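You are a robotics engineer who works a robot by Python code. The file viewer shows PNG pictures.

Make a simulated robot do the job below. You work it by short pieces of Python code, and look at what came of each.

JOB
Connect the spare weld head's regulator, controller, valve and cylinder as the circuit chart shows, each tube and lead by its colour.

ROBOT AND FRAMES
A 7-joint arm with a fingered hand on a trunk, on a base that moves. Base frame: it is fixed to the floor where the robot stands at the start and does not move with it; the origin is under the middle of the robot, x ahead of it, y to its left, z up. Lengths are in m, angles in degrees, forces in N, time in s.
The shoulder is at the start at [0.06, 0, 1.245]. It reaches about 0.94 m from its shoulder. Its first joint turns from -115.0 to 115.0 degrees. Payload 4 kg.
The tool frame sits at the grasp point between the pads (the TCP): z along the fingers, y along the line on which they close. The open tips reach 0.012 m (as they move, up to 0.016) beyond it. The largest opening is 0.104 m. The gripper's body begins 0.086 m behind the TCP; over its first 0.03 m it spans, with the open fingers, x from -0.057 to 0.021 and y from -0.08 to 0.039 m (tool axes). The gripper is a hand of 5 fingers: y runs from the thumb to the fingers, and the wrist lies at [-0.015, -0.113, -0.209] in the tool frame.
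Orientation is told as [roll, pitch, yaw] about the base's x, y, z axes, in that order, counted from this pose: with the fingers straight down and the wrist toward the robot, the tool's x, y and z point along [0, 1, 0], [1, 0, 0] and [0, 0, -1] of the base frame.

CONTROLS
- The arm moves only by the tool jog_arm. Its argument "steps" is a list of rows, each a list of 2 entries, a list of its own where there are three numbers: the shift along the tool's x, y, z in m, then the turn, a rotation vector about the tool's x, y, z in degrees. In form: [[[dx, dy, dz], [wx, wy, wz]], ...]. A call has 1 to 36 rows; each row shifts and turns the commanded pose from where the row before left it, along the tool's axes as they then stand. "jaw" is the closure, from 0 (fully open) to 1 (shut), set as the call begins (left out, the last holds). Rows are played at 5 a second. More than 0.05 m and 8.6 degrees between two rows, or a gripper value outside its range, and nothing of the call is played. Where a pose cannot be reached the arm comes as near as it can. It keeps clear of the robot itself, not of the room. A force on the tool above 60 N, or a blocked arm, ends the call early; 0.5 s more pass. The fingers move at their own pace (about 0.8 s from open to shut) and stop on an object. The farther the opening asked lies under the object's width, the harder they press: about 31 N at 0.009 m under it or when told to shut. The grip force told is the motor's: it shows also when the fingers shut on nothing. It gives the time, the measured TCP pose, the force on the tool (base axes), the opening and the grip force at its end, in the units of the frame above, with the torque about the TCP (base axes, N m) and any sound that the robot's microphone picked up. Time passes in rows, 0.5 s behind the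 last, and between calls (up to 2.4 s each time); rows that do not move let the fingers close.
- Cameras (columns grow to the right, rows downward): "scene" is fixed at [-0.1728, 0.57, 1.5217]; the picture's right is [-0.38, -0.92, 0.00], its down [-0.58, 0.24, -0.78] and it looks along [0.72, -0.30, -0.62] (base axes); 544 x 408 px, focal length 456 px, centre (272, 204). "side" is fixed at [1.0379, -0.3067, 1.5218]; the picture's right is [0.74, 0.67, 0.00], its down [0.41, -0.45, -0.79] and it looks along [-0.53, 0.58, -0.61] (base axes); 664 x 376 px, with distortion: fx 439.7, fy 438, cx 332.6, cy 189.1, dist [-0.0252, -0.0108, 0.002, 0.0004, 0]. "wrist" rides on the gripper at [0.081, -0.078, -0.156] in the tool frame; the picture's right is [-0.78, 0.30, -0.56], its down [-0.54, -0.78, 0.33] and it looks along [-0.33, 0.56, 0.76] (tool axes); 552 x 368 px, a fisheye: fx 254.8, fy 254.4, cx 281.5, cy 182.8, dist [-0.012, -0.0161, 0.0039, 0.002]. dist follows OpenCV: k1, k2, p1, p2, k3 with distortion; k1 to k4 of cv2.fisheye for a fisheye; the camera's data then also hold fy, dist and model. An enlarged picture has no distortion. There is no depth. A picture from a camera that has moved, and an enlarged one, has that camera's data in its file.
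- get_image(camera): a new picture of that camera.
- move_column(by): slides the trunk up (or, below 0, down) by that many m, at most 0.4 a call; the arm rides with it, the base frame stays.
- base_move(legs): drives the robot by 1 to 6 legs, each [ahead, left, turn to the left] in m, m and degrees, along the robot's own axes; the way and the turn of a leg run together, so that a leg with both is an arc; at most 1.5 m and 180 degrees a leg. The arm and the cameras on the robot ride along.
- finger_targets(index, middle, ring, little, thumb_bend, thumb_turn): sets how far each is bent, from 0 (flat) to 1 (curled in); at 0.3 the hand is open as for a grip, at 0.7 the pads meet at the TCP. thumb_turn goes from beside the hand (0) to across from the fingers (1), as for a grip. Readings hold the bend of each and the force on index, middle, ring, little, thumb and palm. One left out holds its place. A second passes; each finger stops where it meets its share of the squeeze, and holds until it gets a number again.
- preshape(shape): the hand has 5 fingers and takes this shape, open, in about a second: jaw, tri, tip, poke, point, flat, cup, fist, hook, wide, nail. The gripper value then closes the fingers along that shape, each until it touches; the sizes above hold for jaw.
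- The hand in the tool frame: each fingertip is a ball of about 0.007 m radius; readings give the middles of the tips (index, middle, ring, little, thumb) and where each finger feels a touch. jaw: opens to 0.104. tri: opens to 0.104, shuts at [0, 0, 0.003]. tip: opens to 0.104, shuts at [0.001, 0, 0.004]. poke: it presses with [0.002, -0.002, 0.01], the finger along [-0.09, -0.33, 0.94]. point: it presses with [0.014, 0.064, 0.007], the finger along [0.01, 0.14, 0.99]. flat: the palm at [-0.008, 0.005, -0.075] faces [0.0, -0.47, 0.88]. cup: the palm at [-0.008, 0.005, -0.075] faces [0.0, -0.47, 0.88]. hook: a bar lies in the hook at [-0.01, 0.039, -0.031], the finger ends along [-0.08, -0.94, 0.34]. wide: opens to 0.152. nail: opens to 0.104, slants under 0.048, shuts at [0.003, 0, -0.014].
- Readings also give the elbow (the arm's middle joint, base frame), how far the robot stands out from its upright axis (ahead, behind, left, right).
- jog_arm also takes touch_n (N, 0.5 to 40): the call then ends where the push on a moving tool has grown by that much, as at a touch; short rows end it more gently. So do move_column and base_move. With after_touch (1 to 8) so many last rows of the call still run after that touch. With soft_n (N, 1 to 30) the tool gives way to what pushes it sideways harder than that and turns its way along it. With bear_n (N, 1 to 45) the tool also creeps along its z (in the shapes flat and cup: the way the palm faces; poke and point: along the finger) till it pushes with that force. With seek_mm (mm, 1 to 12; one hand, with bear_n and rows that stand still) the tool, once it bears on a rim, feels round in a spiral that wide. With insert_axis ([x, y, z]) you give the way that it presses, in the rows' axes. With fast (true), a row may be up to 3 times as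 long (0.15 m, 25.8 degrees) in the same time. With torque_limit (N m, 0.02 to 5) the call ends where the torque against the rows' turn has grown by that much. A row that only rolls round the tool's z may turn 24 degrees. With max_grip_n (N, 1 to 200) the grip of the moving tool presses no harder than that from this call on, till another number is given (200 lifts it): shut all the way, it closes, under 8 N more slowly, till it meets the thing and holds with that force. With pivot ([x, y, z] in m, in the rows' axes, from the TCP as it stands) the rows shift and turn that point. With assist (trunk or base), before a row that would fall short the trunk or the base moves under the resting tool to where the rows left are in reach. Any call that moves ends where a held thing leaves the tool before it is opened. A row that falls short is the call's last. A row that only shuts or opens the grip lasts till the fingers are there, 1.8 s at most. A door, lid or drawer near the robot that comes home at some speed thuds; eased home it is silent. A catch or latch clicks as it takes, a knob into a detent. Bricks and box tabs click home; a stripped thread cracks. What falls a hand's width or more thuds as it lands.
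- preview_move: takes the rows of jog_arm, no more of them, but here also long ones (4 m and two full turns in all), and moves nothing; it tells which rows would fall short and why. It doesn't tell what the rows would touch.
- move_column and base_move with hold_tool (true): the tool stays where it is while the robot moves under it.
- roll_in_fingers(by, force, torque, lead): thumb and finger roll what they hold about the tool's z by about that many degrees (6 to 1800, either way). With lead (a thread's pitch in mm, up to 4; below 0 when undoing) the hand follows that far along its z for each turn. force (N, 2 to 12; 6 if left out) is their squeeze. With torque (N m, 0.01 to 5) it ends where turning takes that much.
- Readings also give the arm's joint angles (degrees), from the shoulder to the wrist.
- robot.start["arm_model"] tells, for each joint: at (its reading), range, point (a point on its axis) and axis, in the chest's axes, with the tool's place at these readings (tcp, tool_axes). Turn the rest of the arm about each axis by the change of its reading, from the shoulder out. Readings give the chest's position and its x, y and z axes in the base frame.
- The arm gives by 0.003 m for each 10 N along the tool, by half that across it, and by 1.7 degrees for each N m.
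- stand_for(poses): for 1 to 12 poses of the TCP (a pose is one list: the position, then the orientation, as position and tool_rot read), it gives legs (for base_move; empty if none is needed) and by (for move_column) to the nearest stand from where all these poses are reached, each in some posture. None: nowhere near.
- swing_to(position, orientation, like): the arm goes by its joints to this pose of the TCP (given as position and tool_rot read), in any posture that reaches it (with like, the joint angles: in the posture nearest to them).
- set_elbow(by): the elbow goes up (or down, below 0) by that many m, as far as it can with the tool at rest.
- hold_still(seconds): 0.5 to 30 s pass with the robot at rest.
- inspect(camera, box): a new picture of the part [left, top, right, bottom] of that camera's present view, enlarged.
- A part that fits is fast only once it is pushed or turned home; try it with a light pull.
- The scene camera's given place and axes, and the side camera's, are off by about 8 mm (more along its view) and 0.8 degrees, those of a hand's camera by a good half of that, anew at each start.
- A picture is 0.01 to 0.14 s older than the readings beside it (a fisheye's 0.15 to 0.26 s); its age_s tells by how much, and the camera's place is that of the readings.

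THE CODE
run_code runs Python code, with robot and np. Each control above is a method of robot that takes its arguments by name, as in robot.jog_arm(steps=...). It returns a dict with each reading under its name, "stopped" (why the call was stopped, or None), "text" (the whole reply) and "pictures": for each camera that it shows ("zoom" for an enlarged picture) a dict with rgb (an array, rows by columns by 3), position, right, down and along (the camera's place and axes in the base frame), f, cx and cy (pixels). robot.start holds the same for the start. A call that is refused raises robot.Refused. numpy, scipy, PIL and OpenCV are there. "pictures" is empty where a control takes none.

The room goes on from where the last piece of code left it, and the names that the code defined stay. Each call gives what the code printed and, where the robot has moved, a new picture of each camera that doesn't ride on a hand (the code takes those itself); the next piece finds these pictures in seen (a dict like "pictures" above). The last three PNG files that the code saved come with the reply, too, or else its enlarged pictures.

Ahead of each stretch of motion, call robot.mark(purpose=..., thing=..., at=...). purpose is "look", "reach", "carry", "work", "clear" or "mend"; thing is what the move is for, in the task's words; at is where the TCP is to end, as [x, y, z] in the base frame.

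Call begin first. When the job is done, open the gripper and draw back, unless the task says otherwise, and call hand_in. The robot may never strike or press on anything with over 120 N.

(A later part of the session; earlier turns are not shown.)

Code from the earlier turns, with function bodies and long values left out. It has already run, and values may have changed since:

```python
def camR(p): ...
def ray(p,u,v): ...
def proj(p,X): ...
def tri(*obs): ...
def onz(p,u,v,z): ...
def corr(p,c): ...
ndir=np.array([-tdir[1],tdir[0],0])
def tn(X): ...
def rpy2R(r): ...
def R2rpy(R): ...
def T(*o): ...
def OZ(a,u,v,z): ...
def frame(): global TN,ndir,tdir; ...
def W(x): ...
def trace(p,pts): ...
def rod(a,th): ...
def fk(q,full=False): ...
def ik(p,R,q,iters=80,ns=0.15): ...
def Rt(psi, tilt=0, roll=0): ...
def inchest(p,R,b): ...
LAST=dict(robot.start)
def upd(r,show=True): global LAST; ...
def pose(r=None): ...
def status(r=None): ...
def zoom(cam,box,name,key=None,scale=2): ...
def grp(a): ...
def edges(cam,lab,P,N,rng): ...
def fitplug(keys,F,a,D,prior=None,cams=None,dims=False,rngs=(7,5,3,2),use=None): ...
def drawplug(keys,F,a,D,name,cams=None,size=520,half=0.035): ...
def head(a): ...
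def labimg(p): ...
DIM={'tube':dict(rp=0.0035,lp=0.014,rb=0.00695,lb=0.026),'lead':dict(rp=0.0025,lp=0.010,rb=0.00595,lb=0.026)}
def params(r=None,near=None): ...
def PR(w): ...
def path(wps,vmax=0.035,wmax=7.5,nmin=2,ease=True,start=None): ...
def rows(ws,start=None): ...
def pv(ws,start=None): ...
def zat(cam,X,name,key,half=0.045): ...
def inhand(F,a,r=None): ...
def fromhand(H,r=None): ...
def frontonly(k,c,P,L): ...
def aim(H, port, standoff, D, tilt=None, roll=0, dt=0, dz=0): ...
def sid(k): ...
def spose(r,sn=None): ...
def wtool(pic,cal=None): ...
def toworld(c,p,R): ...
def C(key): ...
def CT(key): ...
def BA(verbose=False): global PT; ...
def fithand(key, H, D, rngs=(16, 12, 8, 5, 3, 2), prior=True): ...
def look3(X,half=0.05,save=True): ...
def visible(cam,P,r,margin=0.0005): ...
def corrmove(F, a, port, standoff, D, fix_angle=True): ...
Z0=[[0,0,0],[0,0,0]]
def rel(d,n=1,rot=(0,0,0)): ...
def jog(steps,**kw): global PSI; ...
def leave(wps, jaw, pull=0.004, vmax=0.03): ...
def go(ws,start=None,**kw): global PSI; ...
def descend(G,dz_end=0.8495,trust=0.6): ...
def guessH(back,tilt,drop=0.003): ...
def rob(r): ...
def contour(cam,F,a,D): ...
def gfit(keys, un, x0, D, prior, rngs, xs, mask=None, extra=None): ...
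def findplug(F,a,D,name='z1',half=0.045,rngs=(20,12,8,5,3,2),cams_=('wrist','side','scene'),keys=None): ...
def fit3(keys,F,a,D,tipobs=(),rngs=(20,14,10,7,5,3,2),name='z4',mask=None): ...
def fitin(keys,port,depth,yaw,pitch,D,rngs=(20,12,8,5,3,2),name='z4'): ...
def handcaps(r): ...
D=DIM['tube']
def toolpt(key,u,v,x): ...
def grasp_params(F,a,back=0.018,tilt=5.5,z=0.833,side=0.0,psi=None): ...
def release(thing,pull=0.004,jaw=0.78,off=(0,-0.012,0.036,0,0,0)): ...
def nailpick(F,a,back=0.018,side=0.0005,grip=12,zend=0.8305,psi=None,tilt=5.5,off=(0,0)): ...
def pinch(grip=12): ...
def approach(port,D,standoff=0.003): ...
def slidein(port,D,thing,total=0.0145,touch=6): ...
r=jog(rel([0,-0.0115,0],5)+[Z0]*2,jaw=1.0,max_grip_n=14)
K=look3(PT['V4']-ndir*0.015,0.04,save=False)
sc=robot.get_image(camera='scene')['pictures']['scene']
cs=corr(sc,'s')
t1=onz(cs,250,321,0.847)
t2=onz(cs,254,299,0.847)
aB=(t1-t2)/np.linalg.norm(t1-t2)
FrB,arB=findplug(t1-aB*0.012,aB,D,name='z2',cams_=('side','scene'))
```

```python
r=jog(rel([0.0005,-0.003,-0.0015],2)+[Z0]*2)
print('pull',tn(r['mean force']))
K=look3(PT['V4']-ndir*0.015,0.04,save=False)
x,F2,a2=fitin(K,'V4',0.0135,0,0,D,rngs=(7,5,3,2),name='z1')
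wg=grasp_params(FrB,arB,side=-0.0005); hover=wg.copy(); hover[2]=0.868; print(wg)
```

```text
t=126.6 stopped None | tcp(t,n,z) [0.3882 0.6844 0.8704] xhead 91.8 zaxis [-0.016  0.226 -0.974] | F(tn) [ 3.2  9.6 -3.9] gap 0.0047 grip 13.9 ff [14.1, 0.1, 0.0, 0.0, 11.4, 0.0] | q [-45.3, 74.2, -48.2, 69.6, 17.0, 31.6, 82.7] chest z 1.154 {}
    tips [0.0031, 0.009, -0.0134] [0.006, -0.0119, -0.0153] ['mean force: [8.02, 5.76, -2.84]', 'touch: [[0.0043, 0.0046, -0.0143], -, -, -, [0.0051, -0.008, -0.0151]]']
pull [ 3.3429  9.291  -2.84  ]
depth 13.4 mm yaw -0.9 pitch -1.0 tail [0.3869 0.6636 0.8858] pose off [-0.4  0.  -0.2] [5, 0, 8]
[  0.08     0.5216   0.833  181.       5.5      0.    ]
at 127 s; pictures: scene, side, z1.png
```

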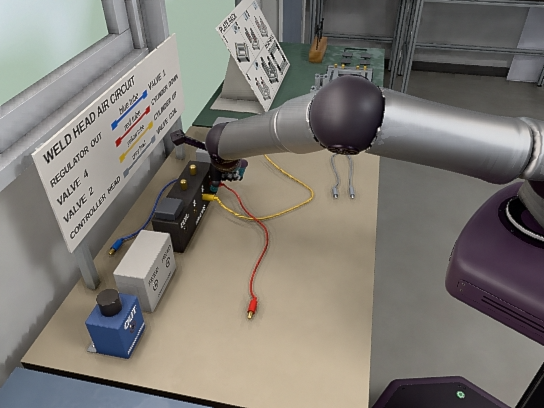

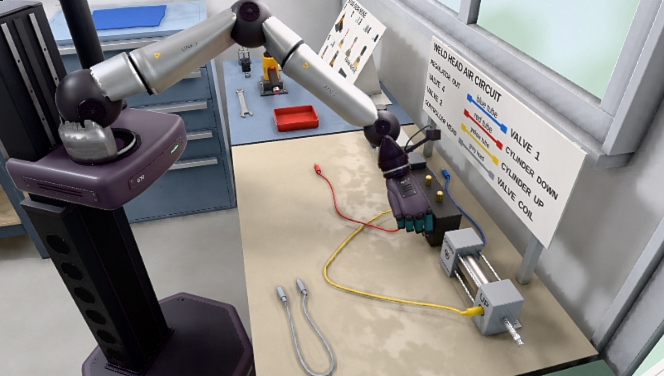

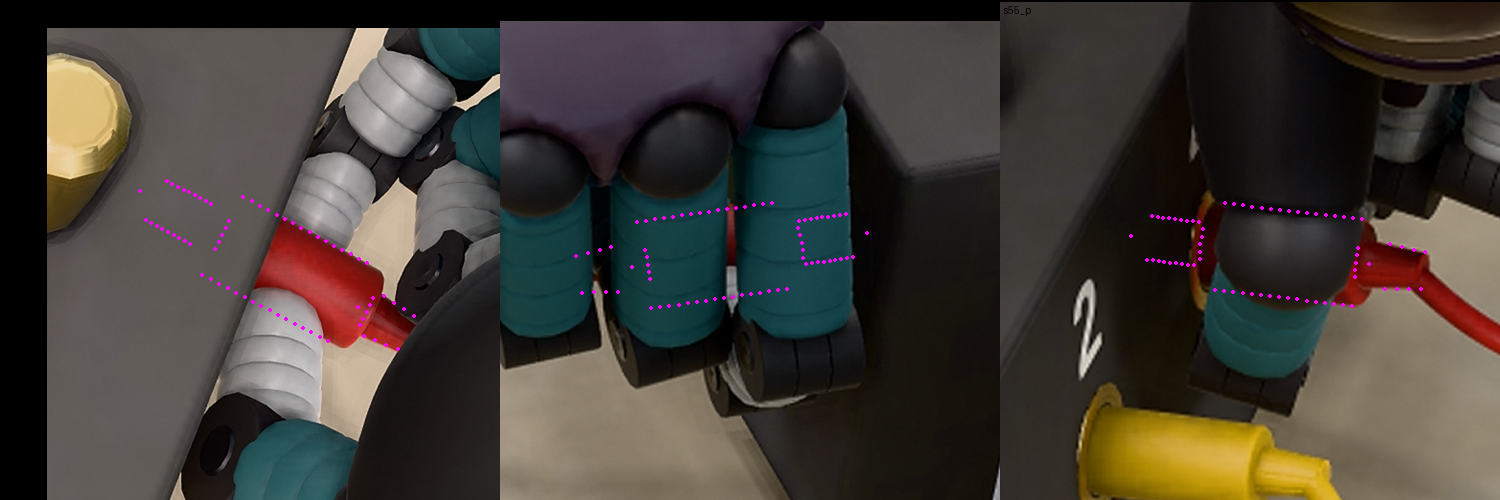

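```python
release('red plug in VALVE 4',pull=0.005,jaw=0.82)
robot.mark(purpose='reach',thing='red tube, second plug',at=W(wg[:3]).round(3).tolist())
ws=path([[0.33,0.625,0.925,108,11,0],[0.13,0.54,0.905,170,6,0],hover])
r=robot.preview_move(steps=rows(ws)); print(len(ws),r['text'].split('\n')[0])
go(ws,jaw=0.76)
FrB,arB=findplug(FrB,arB,D,name='z1')
zat('scene',PT['V4']-ndir*0.015,'z2',None,0.05)
```

```text
t=128.2 stopped None | tcp(t,n,z) [0.3886 0.6734 0.9042] xhead 91.5 zaxis [-0.013  0.226 -0.974] | F(tn) [-0.5  0.5  0.7] gap 0.0193 grip 0.0 ff [0.0, 0.0, 0.0, 0.0, 0.1, 0.1] | q [-46.4, 69.5, -49.0, 73.1, 16.1, 32.5, 80.8] chest z 1.1548 {}
    err mm/deg [ 0.4  1.1 -2.2 -0.3  0.  -0.1] tips [0.0037, 0.0173, -0.0139] [0.0016, -0.0169, -0.0155] 
15 every row is in reach
t=131.8 stopped None | tcp(t,n,z) [0.0802 0.5223 0.8685] xhead -179.0 zaxis [-0.091  0.    -0.996] | F(tn) [ 0.3 -1.   0.7] gap 0.0243 grip 0.1 ff [0.1, 0.0, 0.0, 0.1, 0.1, 0.0] | q [-52.5, 45.1, -14.5, 117.0, -16.7, -19.5, 34.0] chest z 1.1555 {}
    err mm/deg [ 0.2  0.7  0.5  0.  -0.3 -0.1] tips [0.0026, 0.0202, -0.0138] [0.0026, -0.0206, -0.0148] 
plug F [0.0606 0.5207 0.8469] (-178.9, 0.0) pose off [-0.5 -1.3  0.3] [54, 60, 63]
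at 132 s; pictures: scene, side, z1.png, z2.png
```

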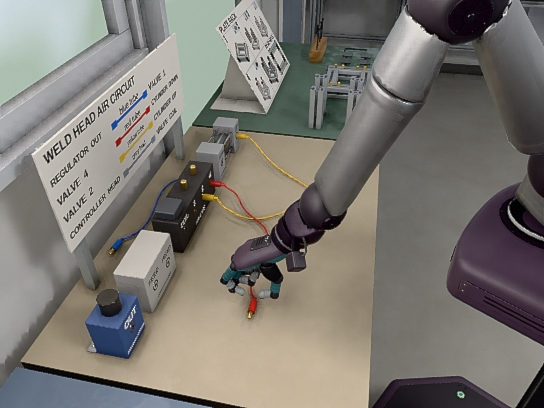

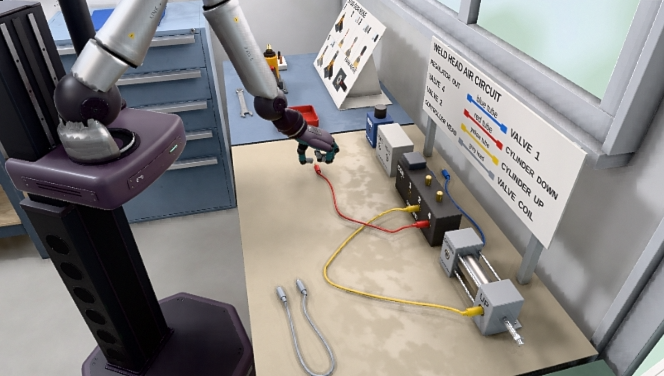

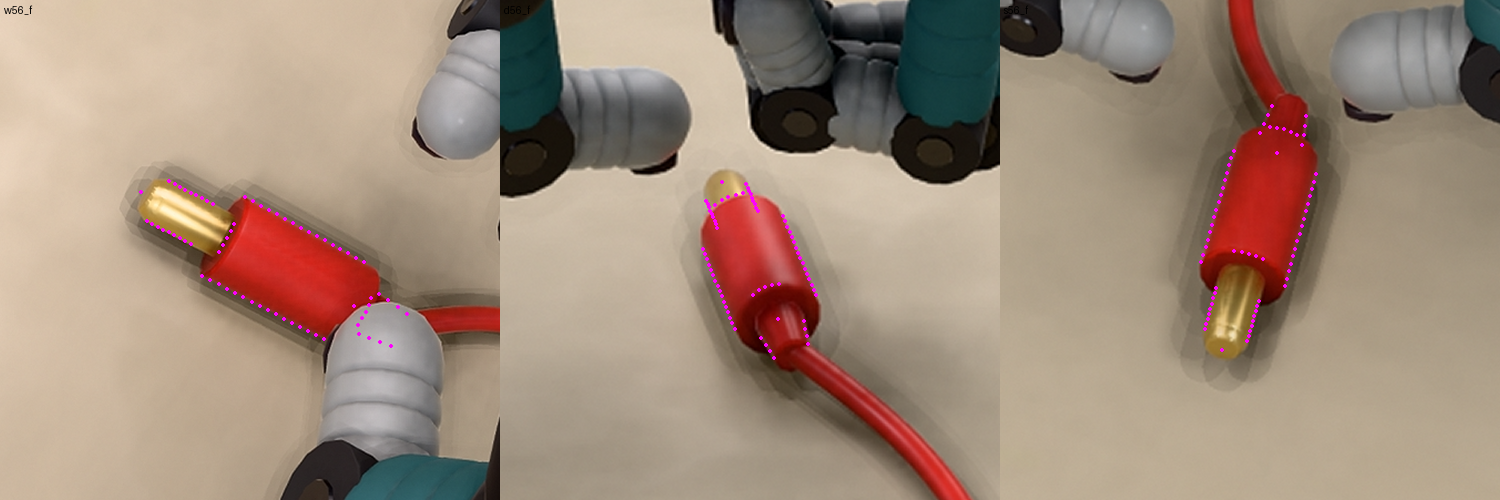

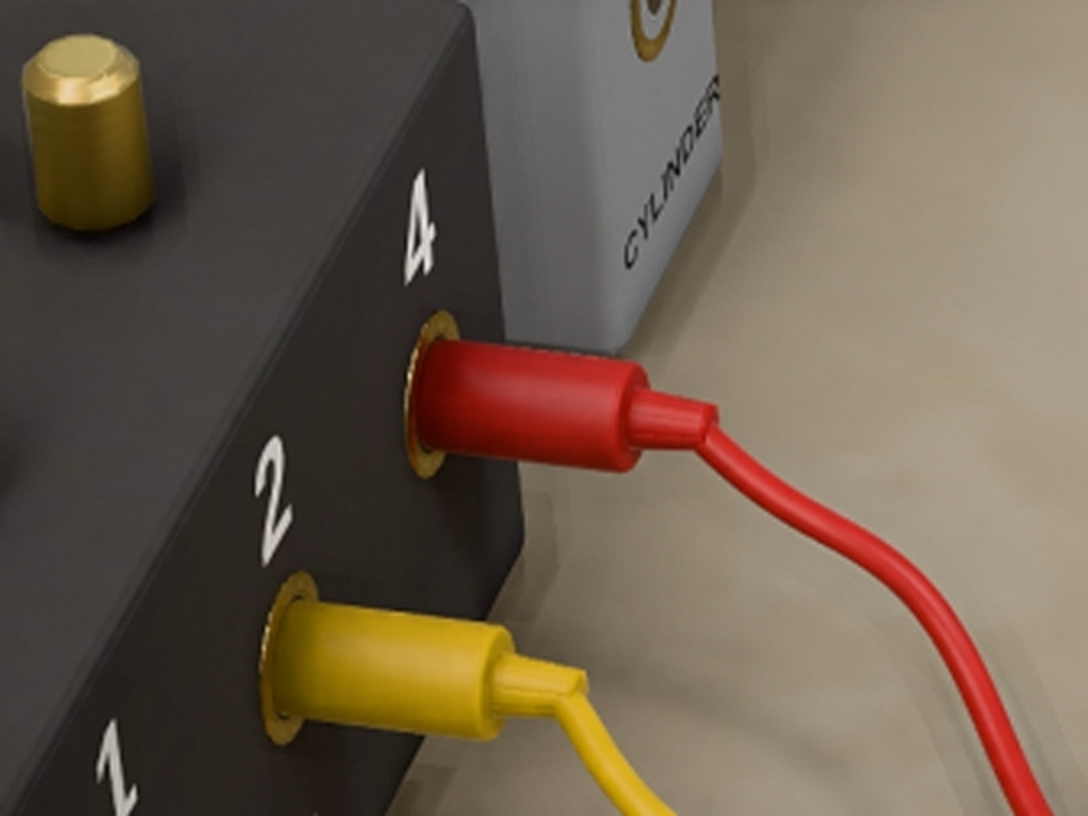

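```python
wg=nailpick(FrB,arB,side=-0.0008,off=(-0.0003,-0.0008))
assert params()[2]<0.8365
pinch()
robot.mark(purpose='carry',thing='red tube plug to CYLINDER DOWN',at=W([0.4835,0.655,0.871]).round(3).tolist())
jog(rel([0,0,0.006])+rel([0,0,0.02],2))
H=guessH(0.018,5.5,0); F,a=fromhand(H)
K=look3(F-a*0.01,0.05,save=False); F,a,H=fit3(K,F,a,D)
```

```text
t=134.2 stopped stopped in row 7: the force on the tool changed by as much as was asked; the commanded pose now lies on the row's line, as far along as the tool got | tcp(t,n,z) [0.0795 0.5228 0.8328] xhead -179.0 zaxis [-0.098 -0.003 -0.995] | F(tn) [1.2 0.1 0. ] gap 0.0246 grip 0.0 ff [0.3, 0.0, 0.1, 0.0, 0.2, 0.1] | q [-53.1, 51.6, -15.4, 114.9, -16.5, -23.9, 35.7] chest z 1.156 {}
    err mm/deg [-0.8  0.1  2.3 -0.1  0.1  0.1] tips [0.0026, 0.0202, -0.0138] [0.0026, -0.0206, -0.0148] 
t=136.0 stopped None | tcp(t,n,z) [0.0808 0.524  0.8319] xhead -179.1 zaxis [-0.099 -0.003 -0.995] | F(tn) [ 1.5 -0.3  3.4] gap 0.0086 grip 11.8 ff [12.6, 0.1, 0.1, 0.1, 11.0, 0.0] | q [-53.1, 51.8, -15.4, 114.9, -16.3, -24.1, 35.6] chest z 1.1562 {}
    tips [0.0044, 0.01, -0.0147] [0.0028, -0.013, -0.0157] ['mean force: [0.11, -0.18, 2.36]', 'touch: [[0.0037, 0.007, -0.0128], -, -, -, [0.003, -0.0075, -0.0157]]']
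t=137.2 stopped None | tcp(t,n,z) [0.0796 0.5226 0.8565] xhead -179.0 zaxis [-0.098 -0.003 -0.995] | F(tn) [-1.4 -0.6 -0.4] gap 0.0084 grip 12.4 ff [9.8, 0.0, 0.0, 0.2, 9.8, 0.0] | q [-52.5, 47.3, -14.8, 116.3, -17.7, -21.1, 35.6] chest z 1.1561 {}
    tips [0.0044, 0.01, -0.0147] [0.0028, -0.013, -0.0157] ['touch: [[0.0046, 0.0067, -0.014], -, -, -, [0.0027, -0.0077, -0.0144]]']
F [0.0601 0.5191 0.8711] tip [0.0462 0.5178 0.8714] head/pitch (-174.4, 1.2) | pose off [ 0.  -0.9 -0.4] | H [ 0.021  -0.0022 -0.013 ] [ 0.994  -0.0792  0.0757] grip at 0.0175 off [ 0.     -0.0002 -0.0008] [45, 26, 46]
at 137 s; pictures: scene, side, z4.png
```

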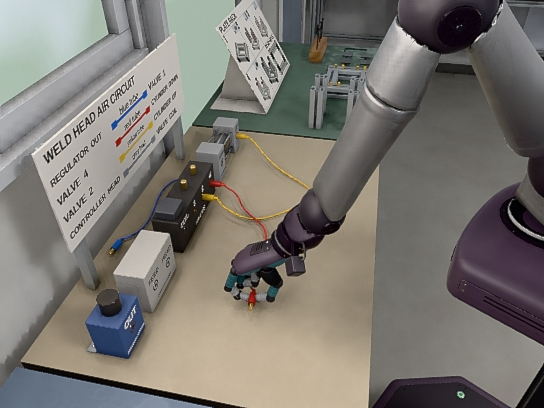

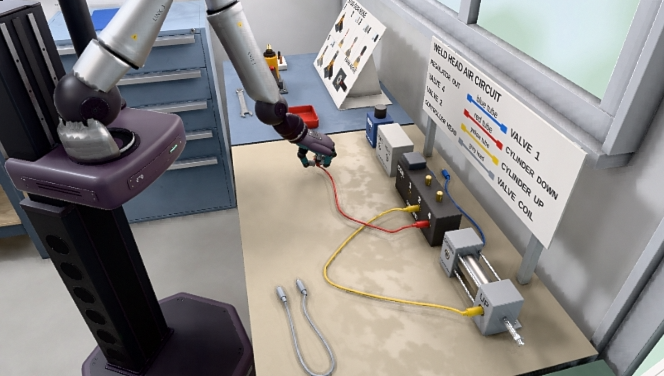

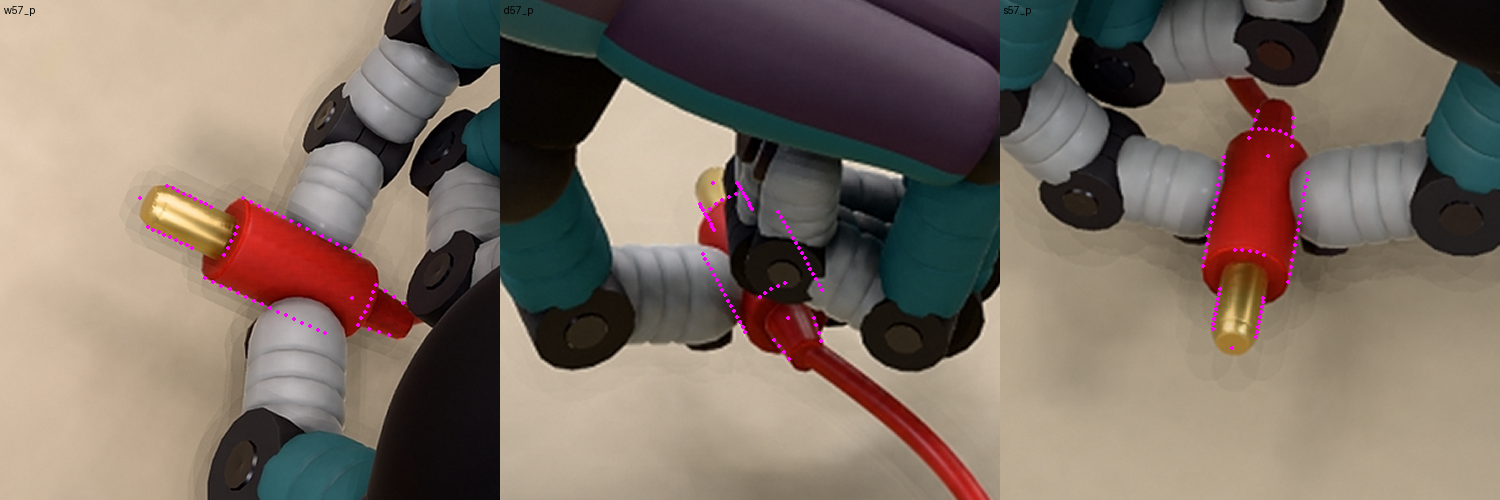

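```python
zat('side',pose()[0]+[0,0,0.045],'z1','dgeo',0.075); zat('scene',pose()[0]+[0,0,0.045],'z2','sgeo',0.075)
wa=aim(H,'DOWN',0.012,D); print(wa)
ws=path([[0.2,0.48,0.915,160,5,0],[0.36,0.47,0.93,122,5,0],[0.47,0.545,0.915,93,5,0],[wa[0]-0.001,wa[1]-0.025,wa[2]+0.007,wa[3]+1,wa[4],0],wa],vmax=0.032)
print(len(ws)); r=robot.preview_move(steps=rows(ws)); print(r['text'].split('\n')[0])
if 'every row' in r['text']:
    go(ws)
    F,a=fromhand(H); K=look3(PT['DOWN']-ndir*0.022,0.05,save=False); F,a,H=fit3(K,F,a,D)
```

```text
[ 0.4831  0.6541  0.8705 85.4556  4.3556  0.    ]
20
every row is in reach
t=141.9 stopped None | tcp(t,n,z) [0.4833 0.6529 0.8713] xhead 85.7 zaxis [ 0.004  0.077 -0.997] | F(tn) [-1.1  0.8 -0.9] gap 0.0083 grip 11.6 ff [10.2, 0.0, 0.1, 0.1, 10.2, 0.0] | q [-33.9, 77.5, -49.7, 59.2, 16.7, 43.6, 77.0] chest z 1.1566 {}
    err mm/deg [ 0.2 -1.2  0.8  0.3  0.   0.1] tips [0.0033, 0.0103, -0.0139] [0.004, -0.0133, -0.0159] [[0.0033, 0.006, -0.0139], None, None, None, [0.0041, -0.0078, -0.0154]]
F [0.4849 0.6716 0.8856] tip [0.4865 0.6855 0.8855] head/pitch (83.4, -0.6) | pose off [ 0.2 -0.1  0.2] | H [ 0.0198 -0.     -0.0127] [0.9953 0.0412 0.0873] grip at 0.0164 off [ 0.0001 -0.0003 -0.0008] [42, 0, 18]
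at 142 s; pictures: scene, side, z1.png, z2.png, z4.png
```

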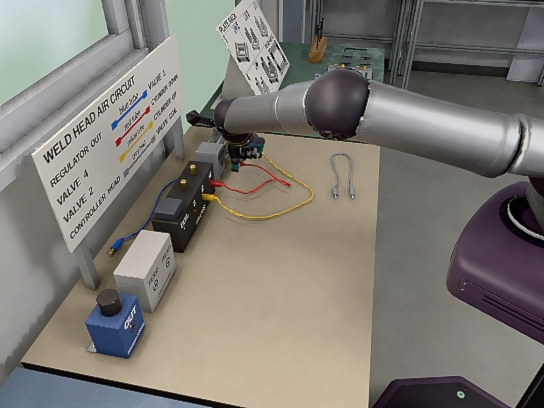

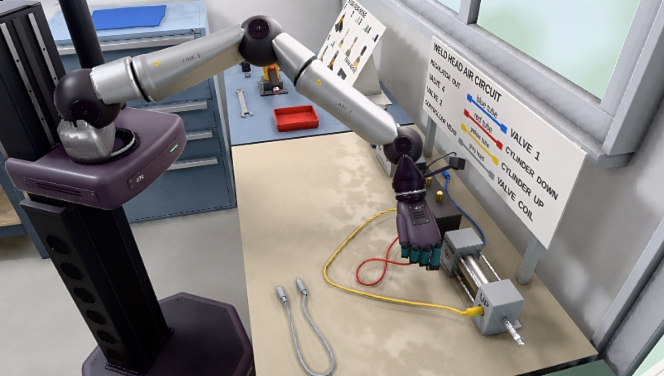

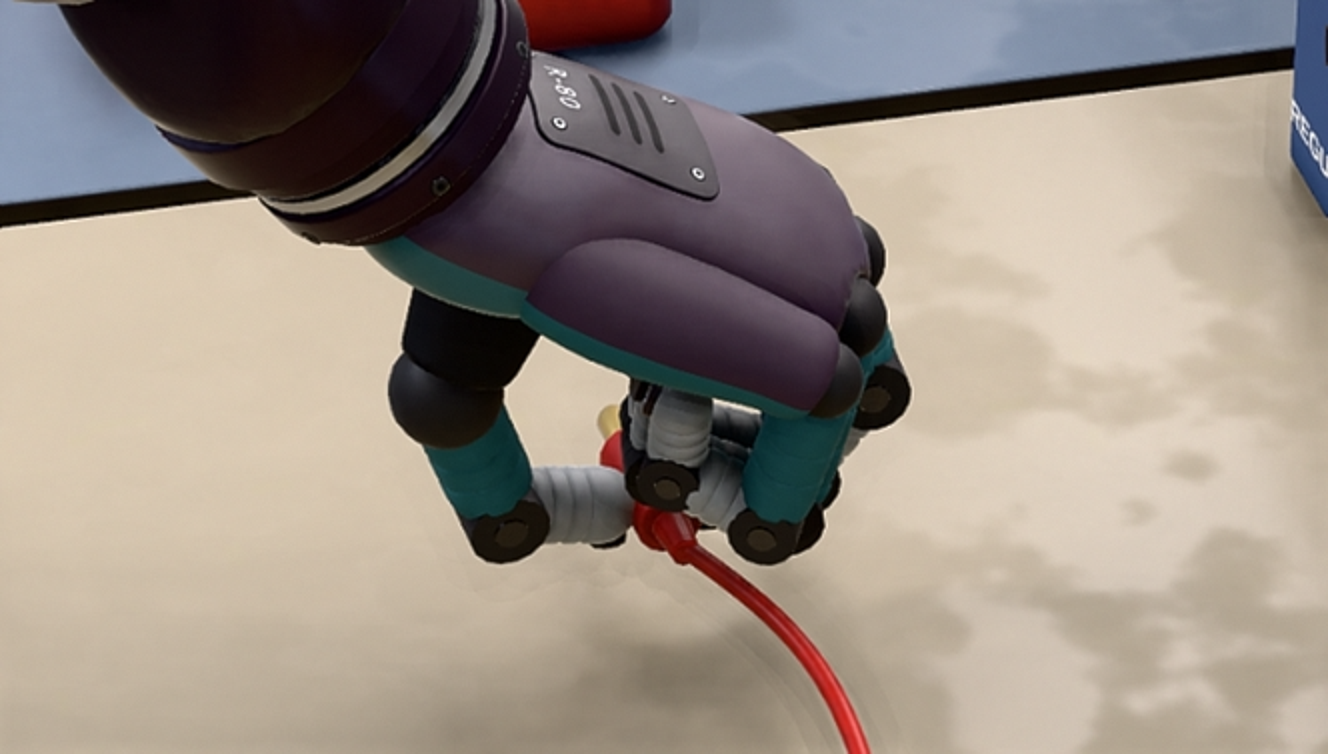

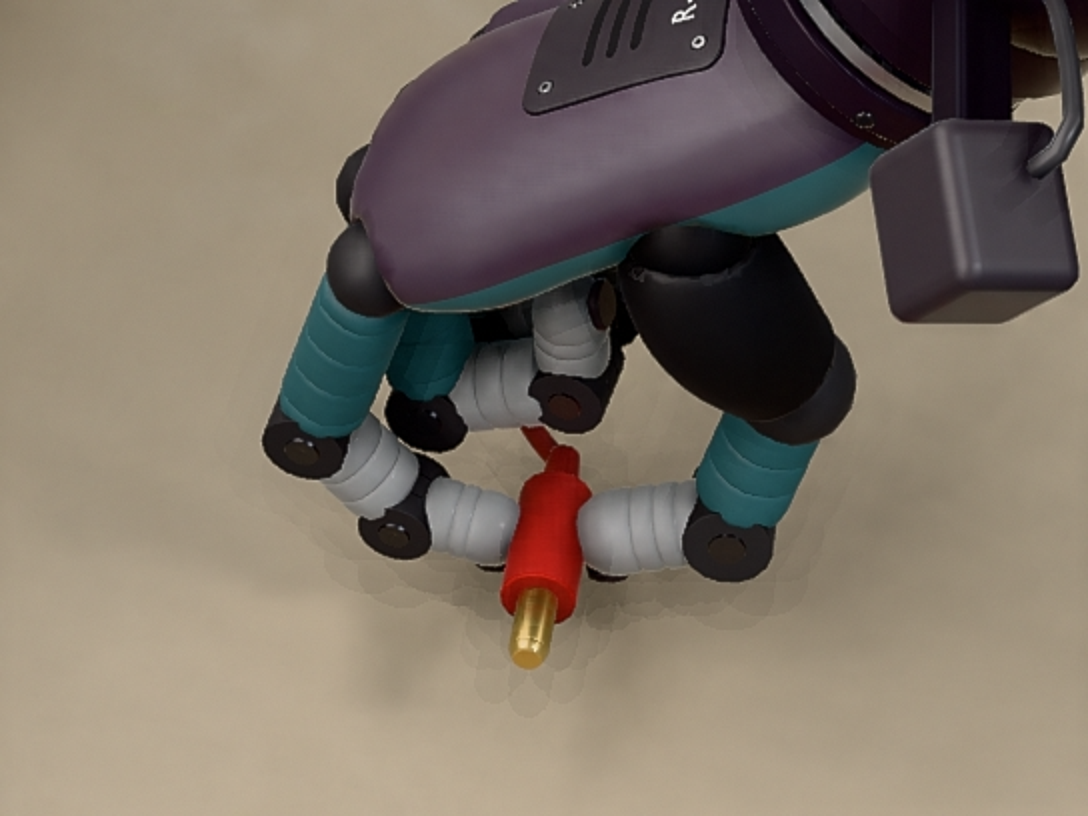

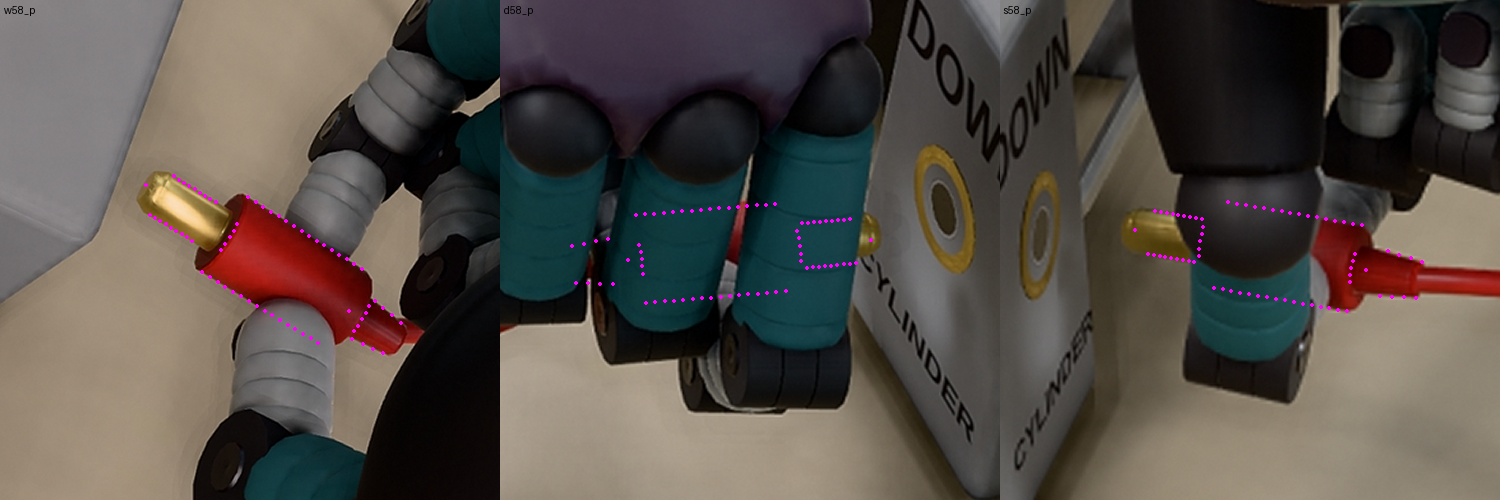

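```python
def approach2(port,D,standoff=0.003,gain=0.75):
    h,pt=head(a); w0=params(); w1=w0.copy(); w1[3]+=gain*(90-h); w1[4]+=-pt*0.8
    Ra,Rb=Rt(*w0[3:]),Rt(*w1[3:]); ps=tn(spose(LAST)[0]); tip=tn(F+a*D['lp'])
    tip2=ps+Rb@Ra.T@(tip-ps); w1[:3]+=tn(PT[port])-[0,standoff,0]-tip2
    print('to',w1)
    return go(np.array([w0+(w1-w0)*np.array([s2,s,s2,s2,s2,s2]) for s,s2 in ((0.3,0.5),(0.7,0.9),(1,1))]))
def mouthfit(port,D,save=True):
    global F,a,H,K
    F,a=fromhand(H); K=look3(PT[port]-ndir*0.015,0.04,save=save); F,a,H=fit3(K,F,a,D,rngs=(14,10,7,5,3,2),mask=lambda k,P:P@ndir<PT[port]@ndir-(0.012 if k[0]=='w' else 0.001))
approach2('DOWN',D); mouthfit('DOWN',D)
```

```text
to [ 0.4821  0.6646  0.8707 90.6752  4.88    0.1   ]
t=142.9 stopped None | tcp(t,n,z) [0.483  0.665  0.8706] xhead 90.6 zaxis [-0.003  0.084 -0.996] | F(tn) [0.7 0.2 0.7] gap 0.0083 grip 11.8 ff [10.2, 0.0, 0.0, 0.0, 10.2, 0.1] | q [-33.0, 77.1, -48.1, 58.6, 16.3, 40.6, 73.1] chest z 1.1566 {}
    err mm/deg [ 0.9  0.4 -0.1 -0.  -0.1 -0. ] tips [0.0033, 0.0103, -0.0139] [0.004, -0.0133, -0.0159] [[0.0038, 0.0052, -0.0135], None, None, None, [0.0029, -0.0077, -0.0154]]
F [0.483  0.6837 0.8843] tip [0.4834 0.6977 0.8843] head/pitch (88.3, -0.2) | pose off [-0.1  0.3 -0. ] | H [ 0.0195  0.0003 -0.0121] [0.9954 0.0398 0.087 ] grip at 0.0161 off [ 0.0001 -0.0006 -0.0014] [30, 0, 22]
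at 143 s; pictures: scene, side, z2.png, z3.png, z4.png
```

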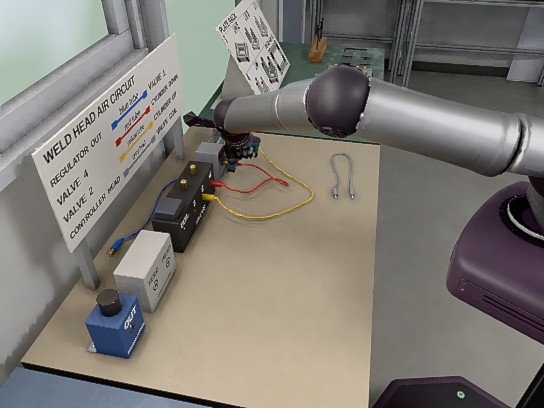

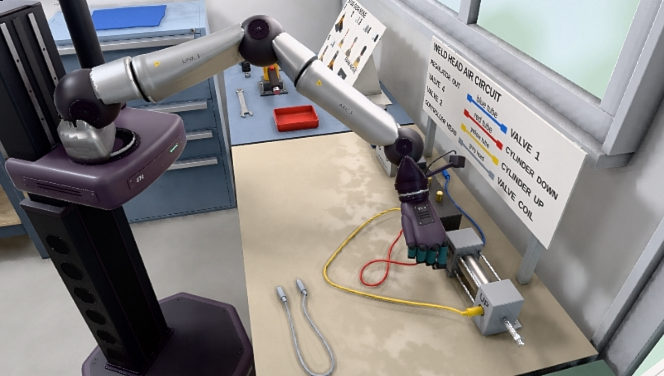

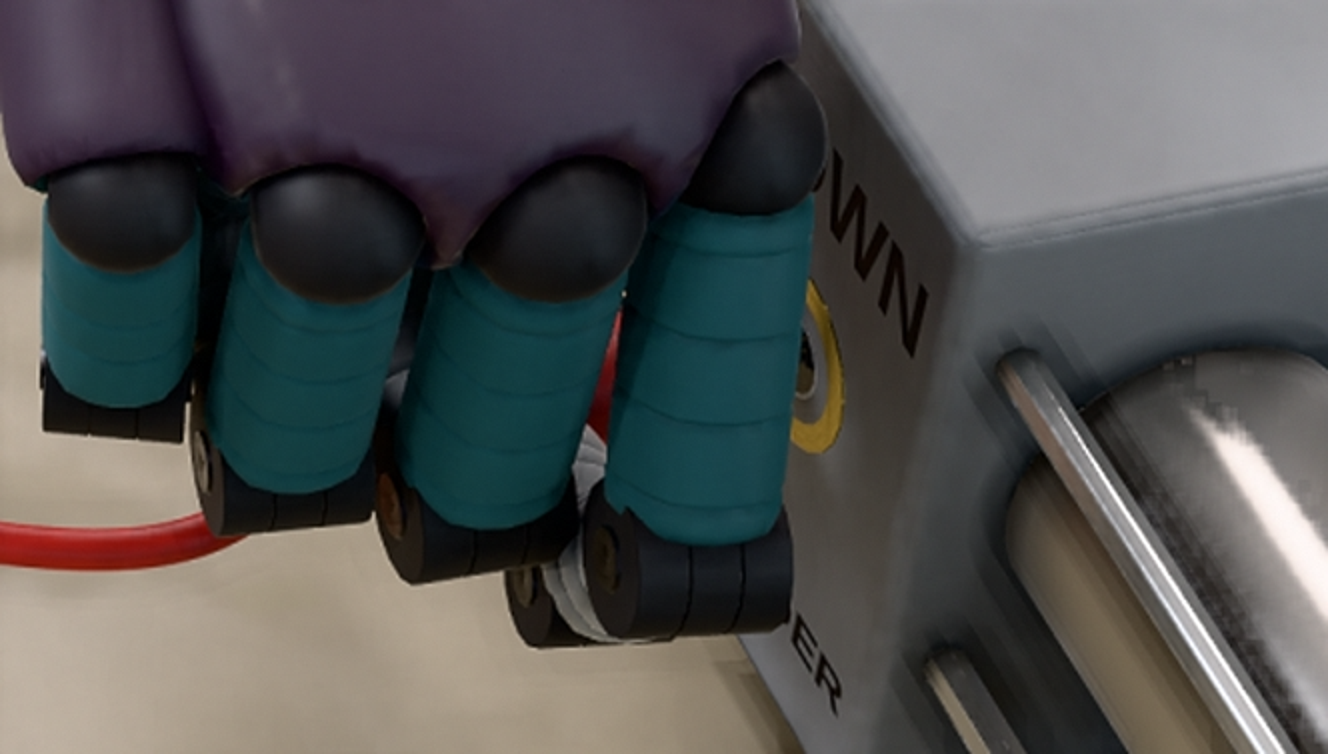

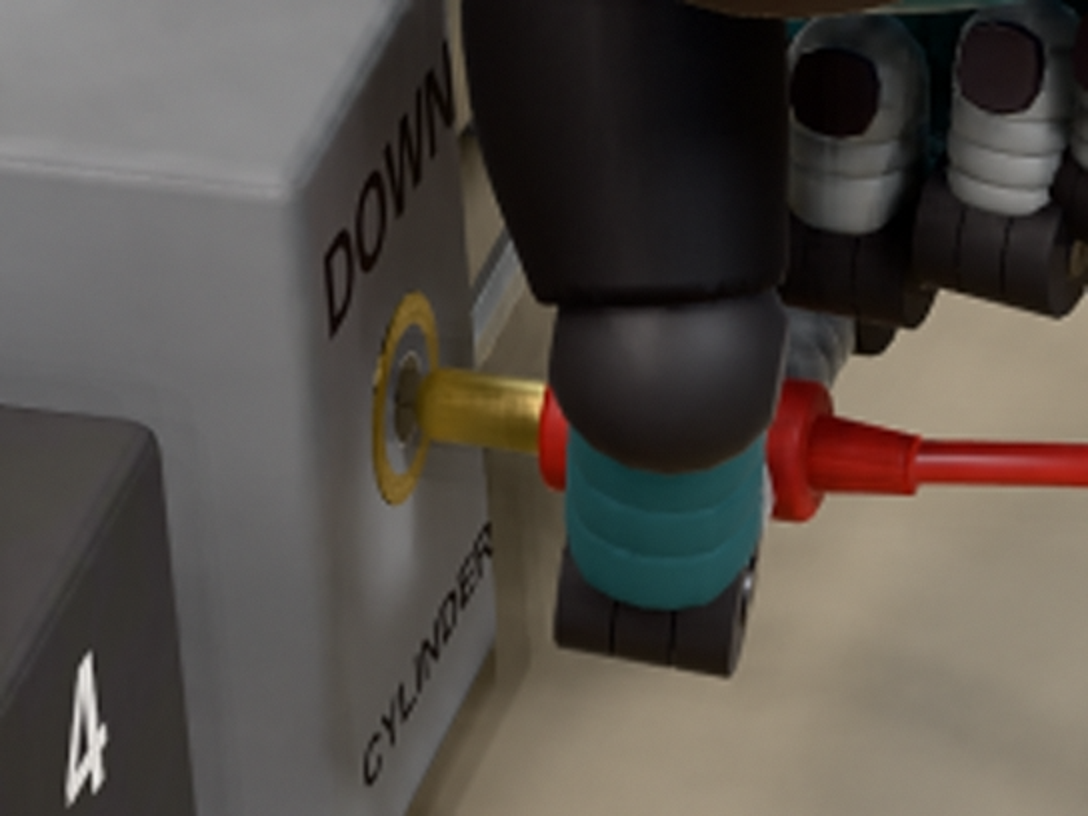

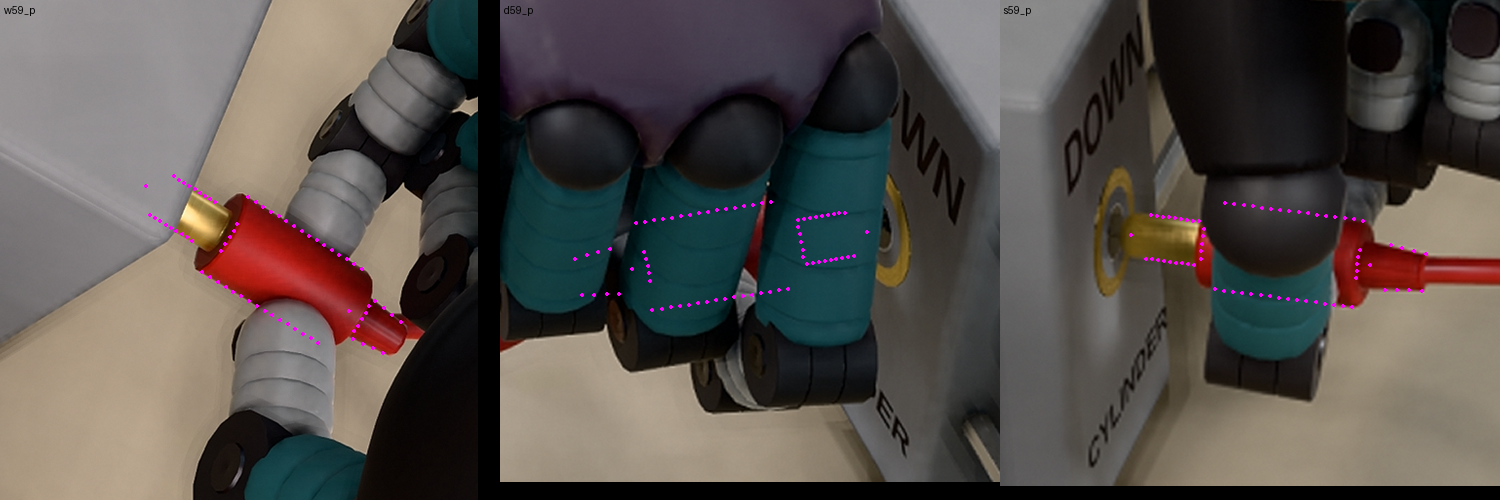

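```python
F=F+W([-0.0004,0,0.0003])
r,dep=slidein('DOWN',D,'red tube plug into CYLINDER DOWN')
def presshome(port,D,d=0.0115,grip=22,touch=14):
    f=tn(LAST['wrist_force'])
    return jog(rel([0,0.0005,0])+rel([np.clip(f[0]*0.0002,-0.0007,0.0007),d-0.0005,0.0008],6),jaw=1.0,max_grip_n=grip,touch_n=touch)
if dep>0.007:
    r=presshome('DOWN',D)
K=look3(PT['DOWN']-ndir*0.015,0.04)
x,F2,a2=fitin(K,'DOWN',0.0135,0,0,D,rngs=(7,5,3,2),name=None)
```

```text
gap 0.002498877593266835 first [-0.0004  0.0035  0.0005] rest [0.0008 0.0135 0.    ]
t=145.1 stopped stopped in row 8: the force on the tool changed by as much as was asked; the commanded pose now lies on the row's line, as far along as the tool got | tcp(t,n,z) [0.482  0.6762 0.8707] xhead 90.3 zaxis [-0.002  0.084 -0.996] | F(tn) [ 1.7 -2.3 -0.6] gap 0.0084 grip 11.9 ff [10.5, 0.0, 0.1, 0.1, 9.4, 0.0] | q [-32.1, 78.3, -48.2, 55.0, 16.2, 42.6, 73.9] chest z 1.1566 {}
    tips [0.0033, 0.0103, -0.0139] [0.0032, -0.0139, -0.0155] ['touch: [[0.0043, 0.006, -0.0143], -, -, -, [0.0024, -0.0082, -0.0153]]']
depth about 8.7 mm
t=146.9 stopped None | tcp(t,n,z) [0.4843 0.684  0.8714] xhead 90.2 zaxis [-0.004  0.08  -0.997] | F(tn) [  2.1 -10.6  -1.1] gap 0.008 grip 22.4 ff [19.8, 0.0, 0.0, 0.0, 18.6, 0.0] | q [-31.1, 79.5, -48.3, 51.7, 16.0, 44.8, 74.7] chest z 1.1564 {'heard': 'snap'}
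    tips [0.0039, 0.0101, -0.0147] [0.0011, -0.0119, -0.0164] ['touch: [[0.0039, 0.0056, -0.014], -, -, -, [0.0013, -0.0068, -0.016]]', 'heard: snap']
depth 12.5 mm yaw 0.4 pitch -2.5 tail [0.4828 0.6627 0.887 ] pose off [0.2 0.  0.1] [0, 0, 15]
at 147 s; pictures: scene, side, z1.png, z2.png, z3.png
```

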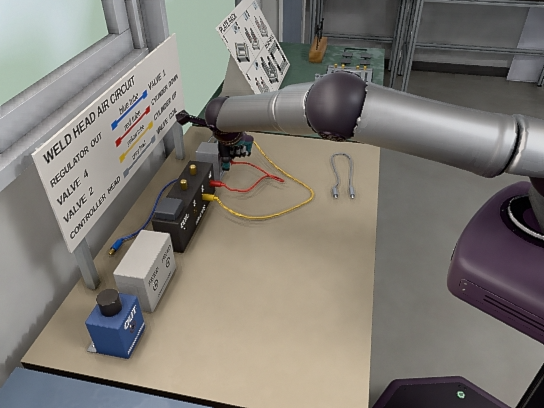

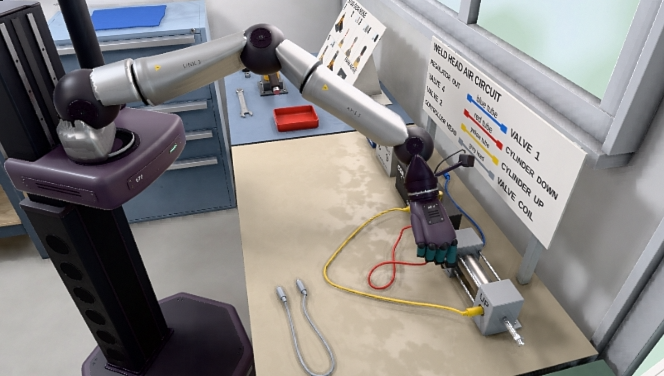

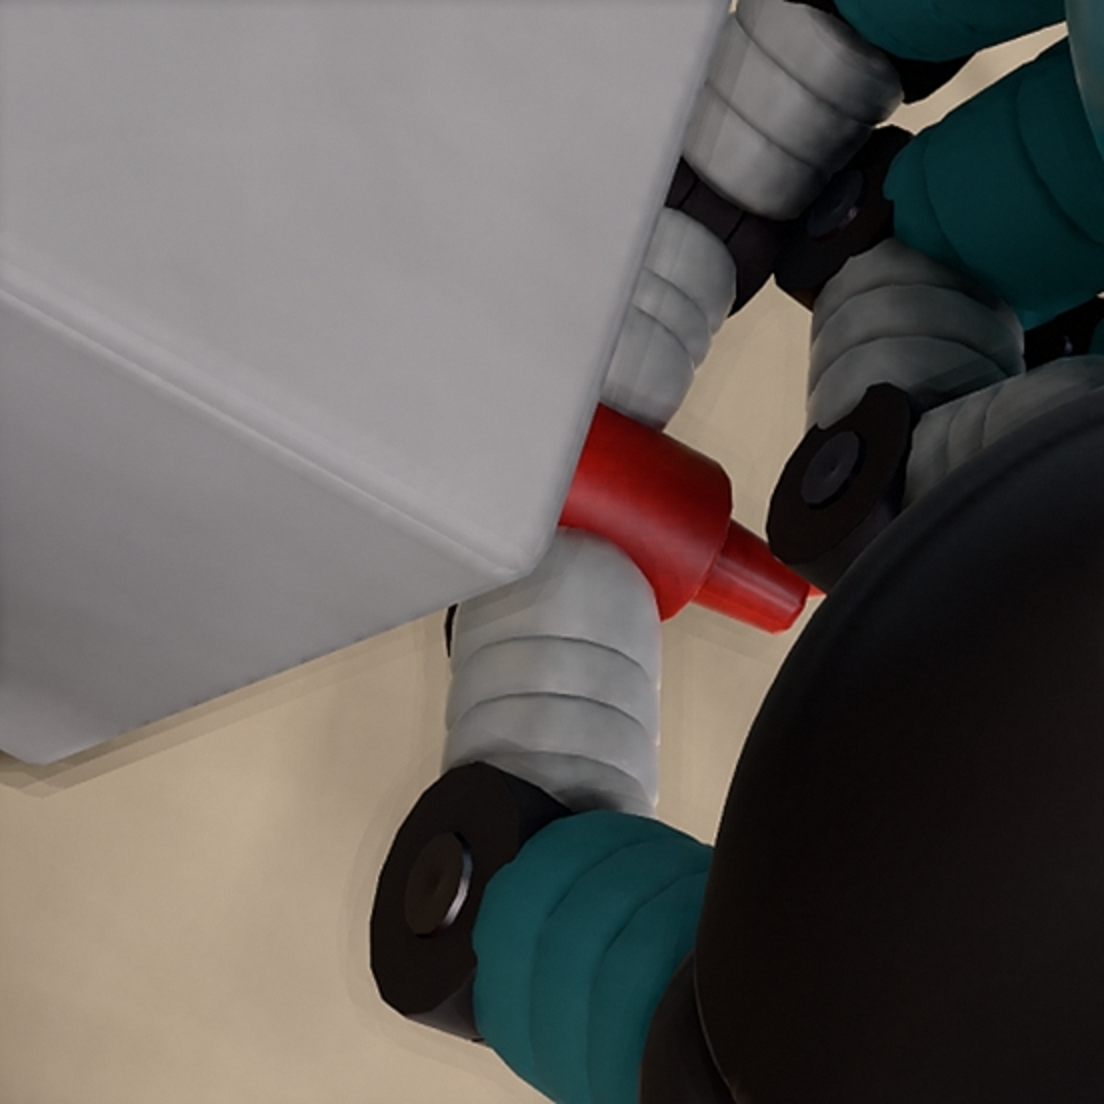

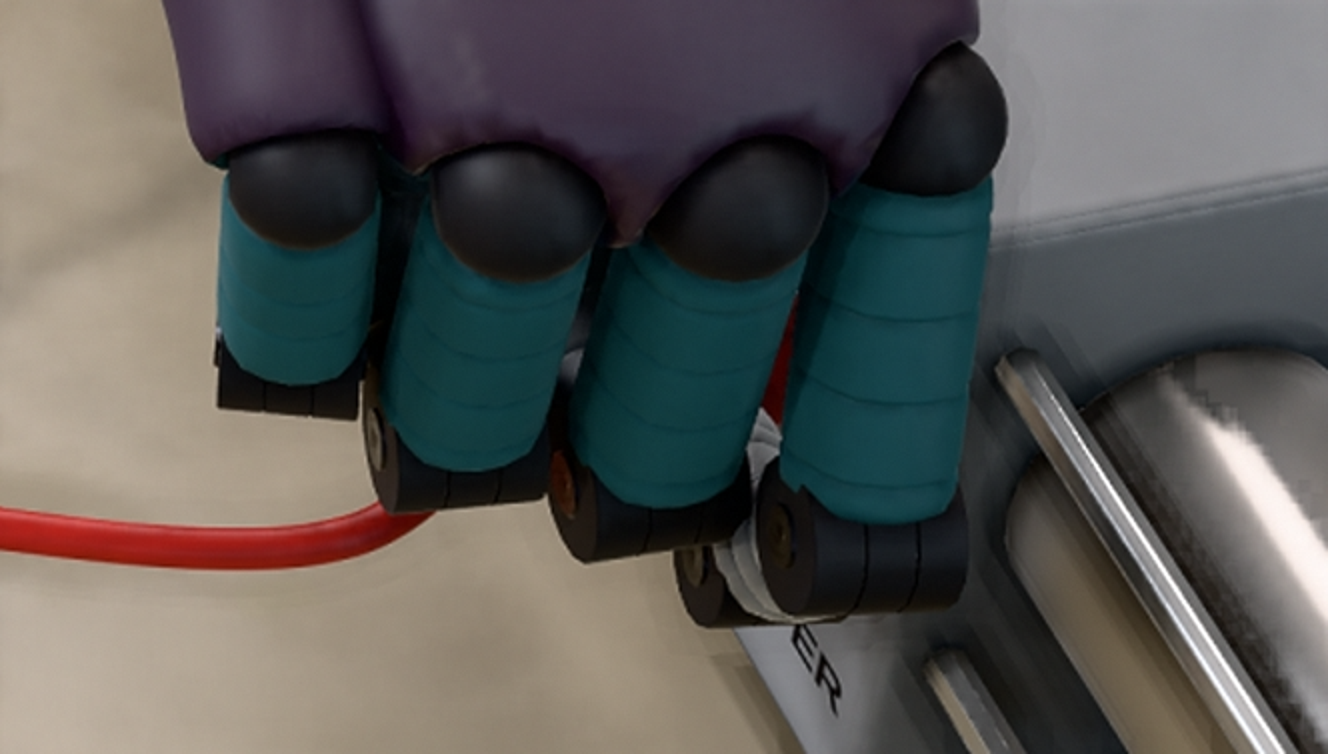

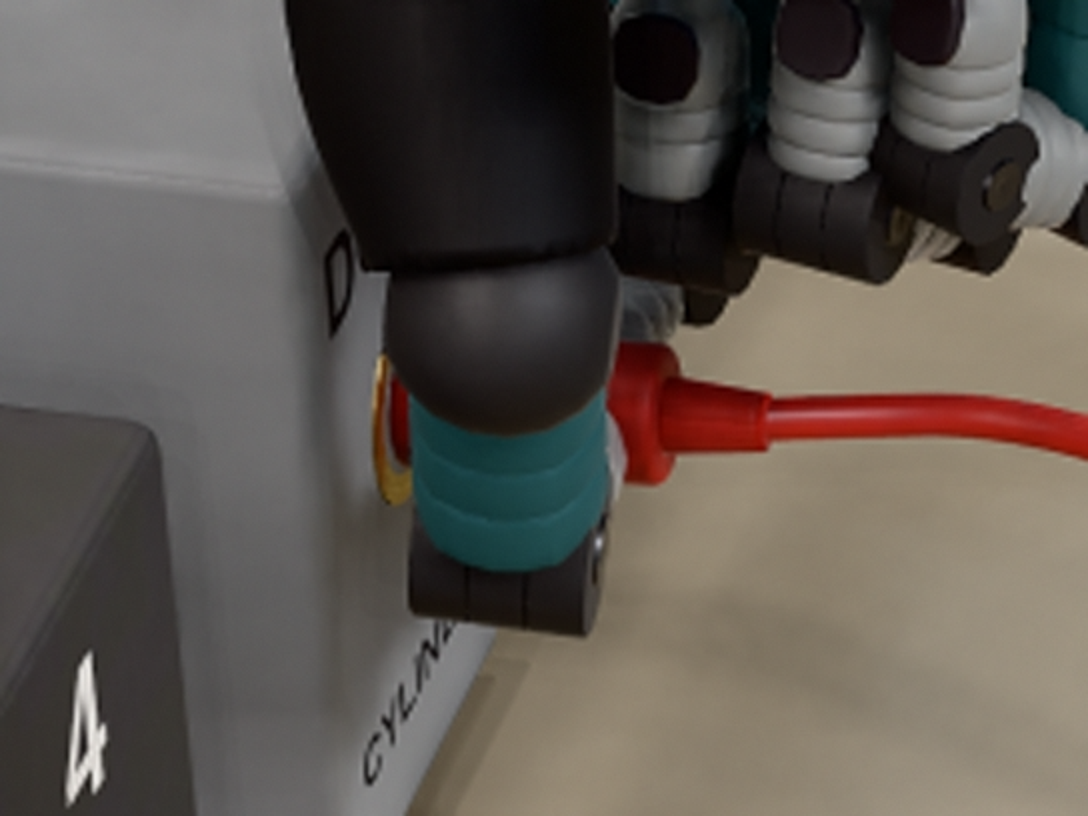

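```python
def lightpull(thing,d=0.0115):
    robot.mark(purpose='work',thing='light pull on '+thing,at=W(params()[:3]+[0,-0.004,0]).round(3).tolist())
    r=jog(rel([0.0003,-d,-0.001],5)+[Z0]*2,jaw=1.0,max_grip_n=14)
    print('pull',tn(r['mean force'])); return r
lightpull('red plug in CYLINDER DOWN',0.012)
K=look3(PT['DOWN']-ndir*0.015,0.04,save=False)
x,F2,a2=fitin(K,'DOWN',0.0135,0,0,D,rngs=(7,5,3,2),name='z1')
DL=DIM['lead']
hv=lambda d:W([np.cos(np.radians(d)),np.sin(np.radians(d)),0])
FgA,agA=findplug(W([0.4507,0.403,0.846]),hv(193.5),DL,name='z2',cams_=('side','scene'))
FgB,agB=findplug(W([0.46,0.3643,0.846]),hv(193),DL,name='z3',cams_=('side','scene'))
```

```text
t=148.4 stopped None | tcp(t,n,z) [0.4832 0.6779 0.8704] xhead 90.3 zaxis [-0.004  0.084 -0.996] | F(tn) [ 3.6  3.4 -1.1] gap 0.0071 grip 14.1 ff [16.2, 0.0, 0.0, 0.1, 11.9, 0.1] | q [-31.9, 78.4, -48.2, 54.6, 16.1, 43.0, 74.1] chest z 1.1555 {}
    tips [0.0077, 0.0102, -0.0131] [0.0054, -0.0133, -0.016] ['mean force: [5.37, 0.75, -1.11]', 'touch: [[0.0087, 0.0061, -0.0126], -, -, -, [0.0046, -0.0084, -0.0151]]']
pull [ 3.9991  3.6615 -1.11  ]
depth 13.2 mm yaw 0.6 pitch 0.3 tail [0.4829 0.6634 0.885 ] pose off [ 0.3 -0.1  0.3] [13, 0, 10]
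plug F [0.4526 0.4033 0.8459] (-167.2, 0.0) pose off [0. 0. 0.] [50, 55]
plug F [0.459  0.3627 0.8459] (-167.2, 0.0) pose off [0. 0. 0.] [60, 37]
at 148 s; pictures: scene, side, z1.png, z2.png, z3.png
```

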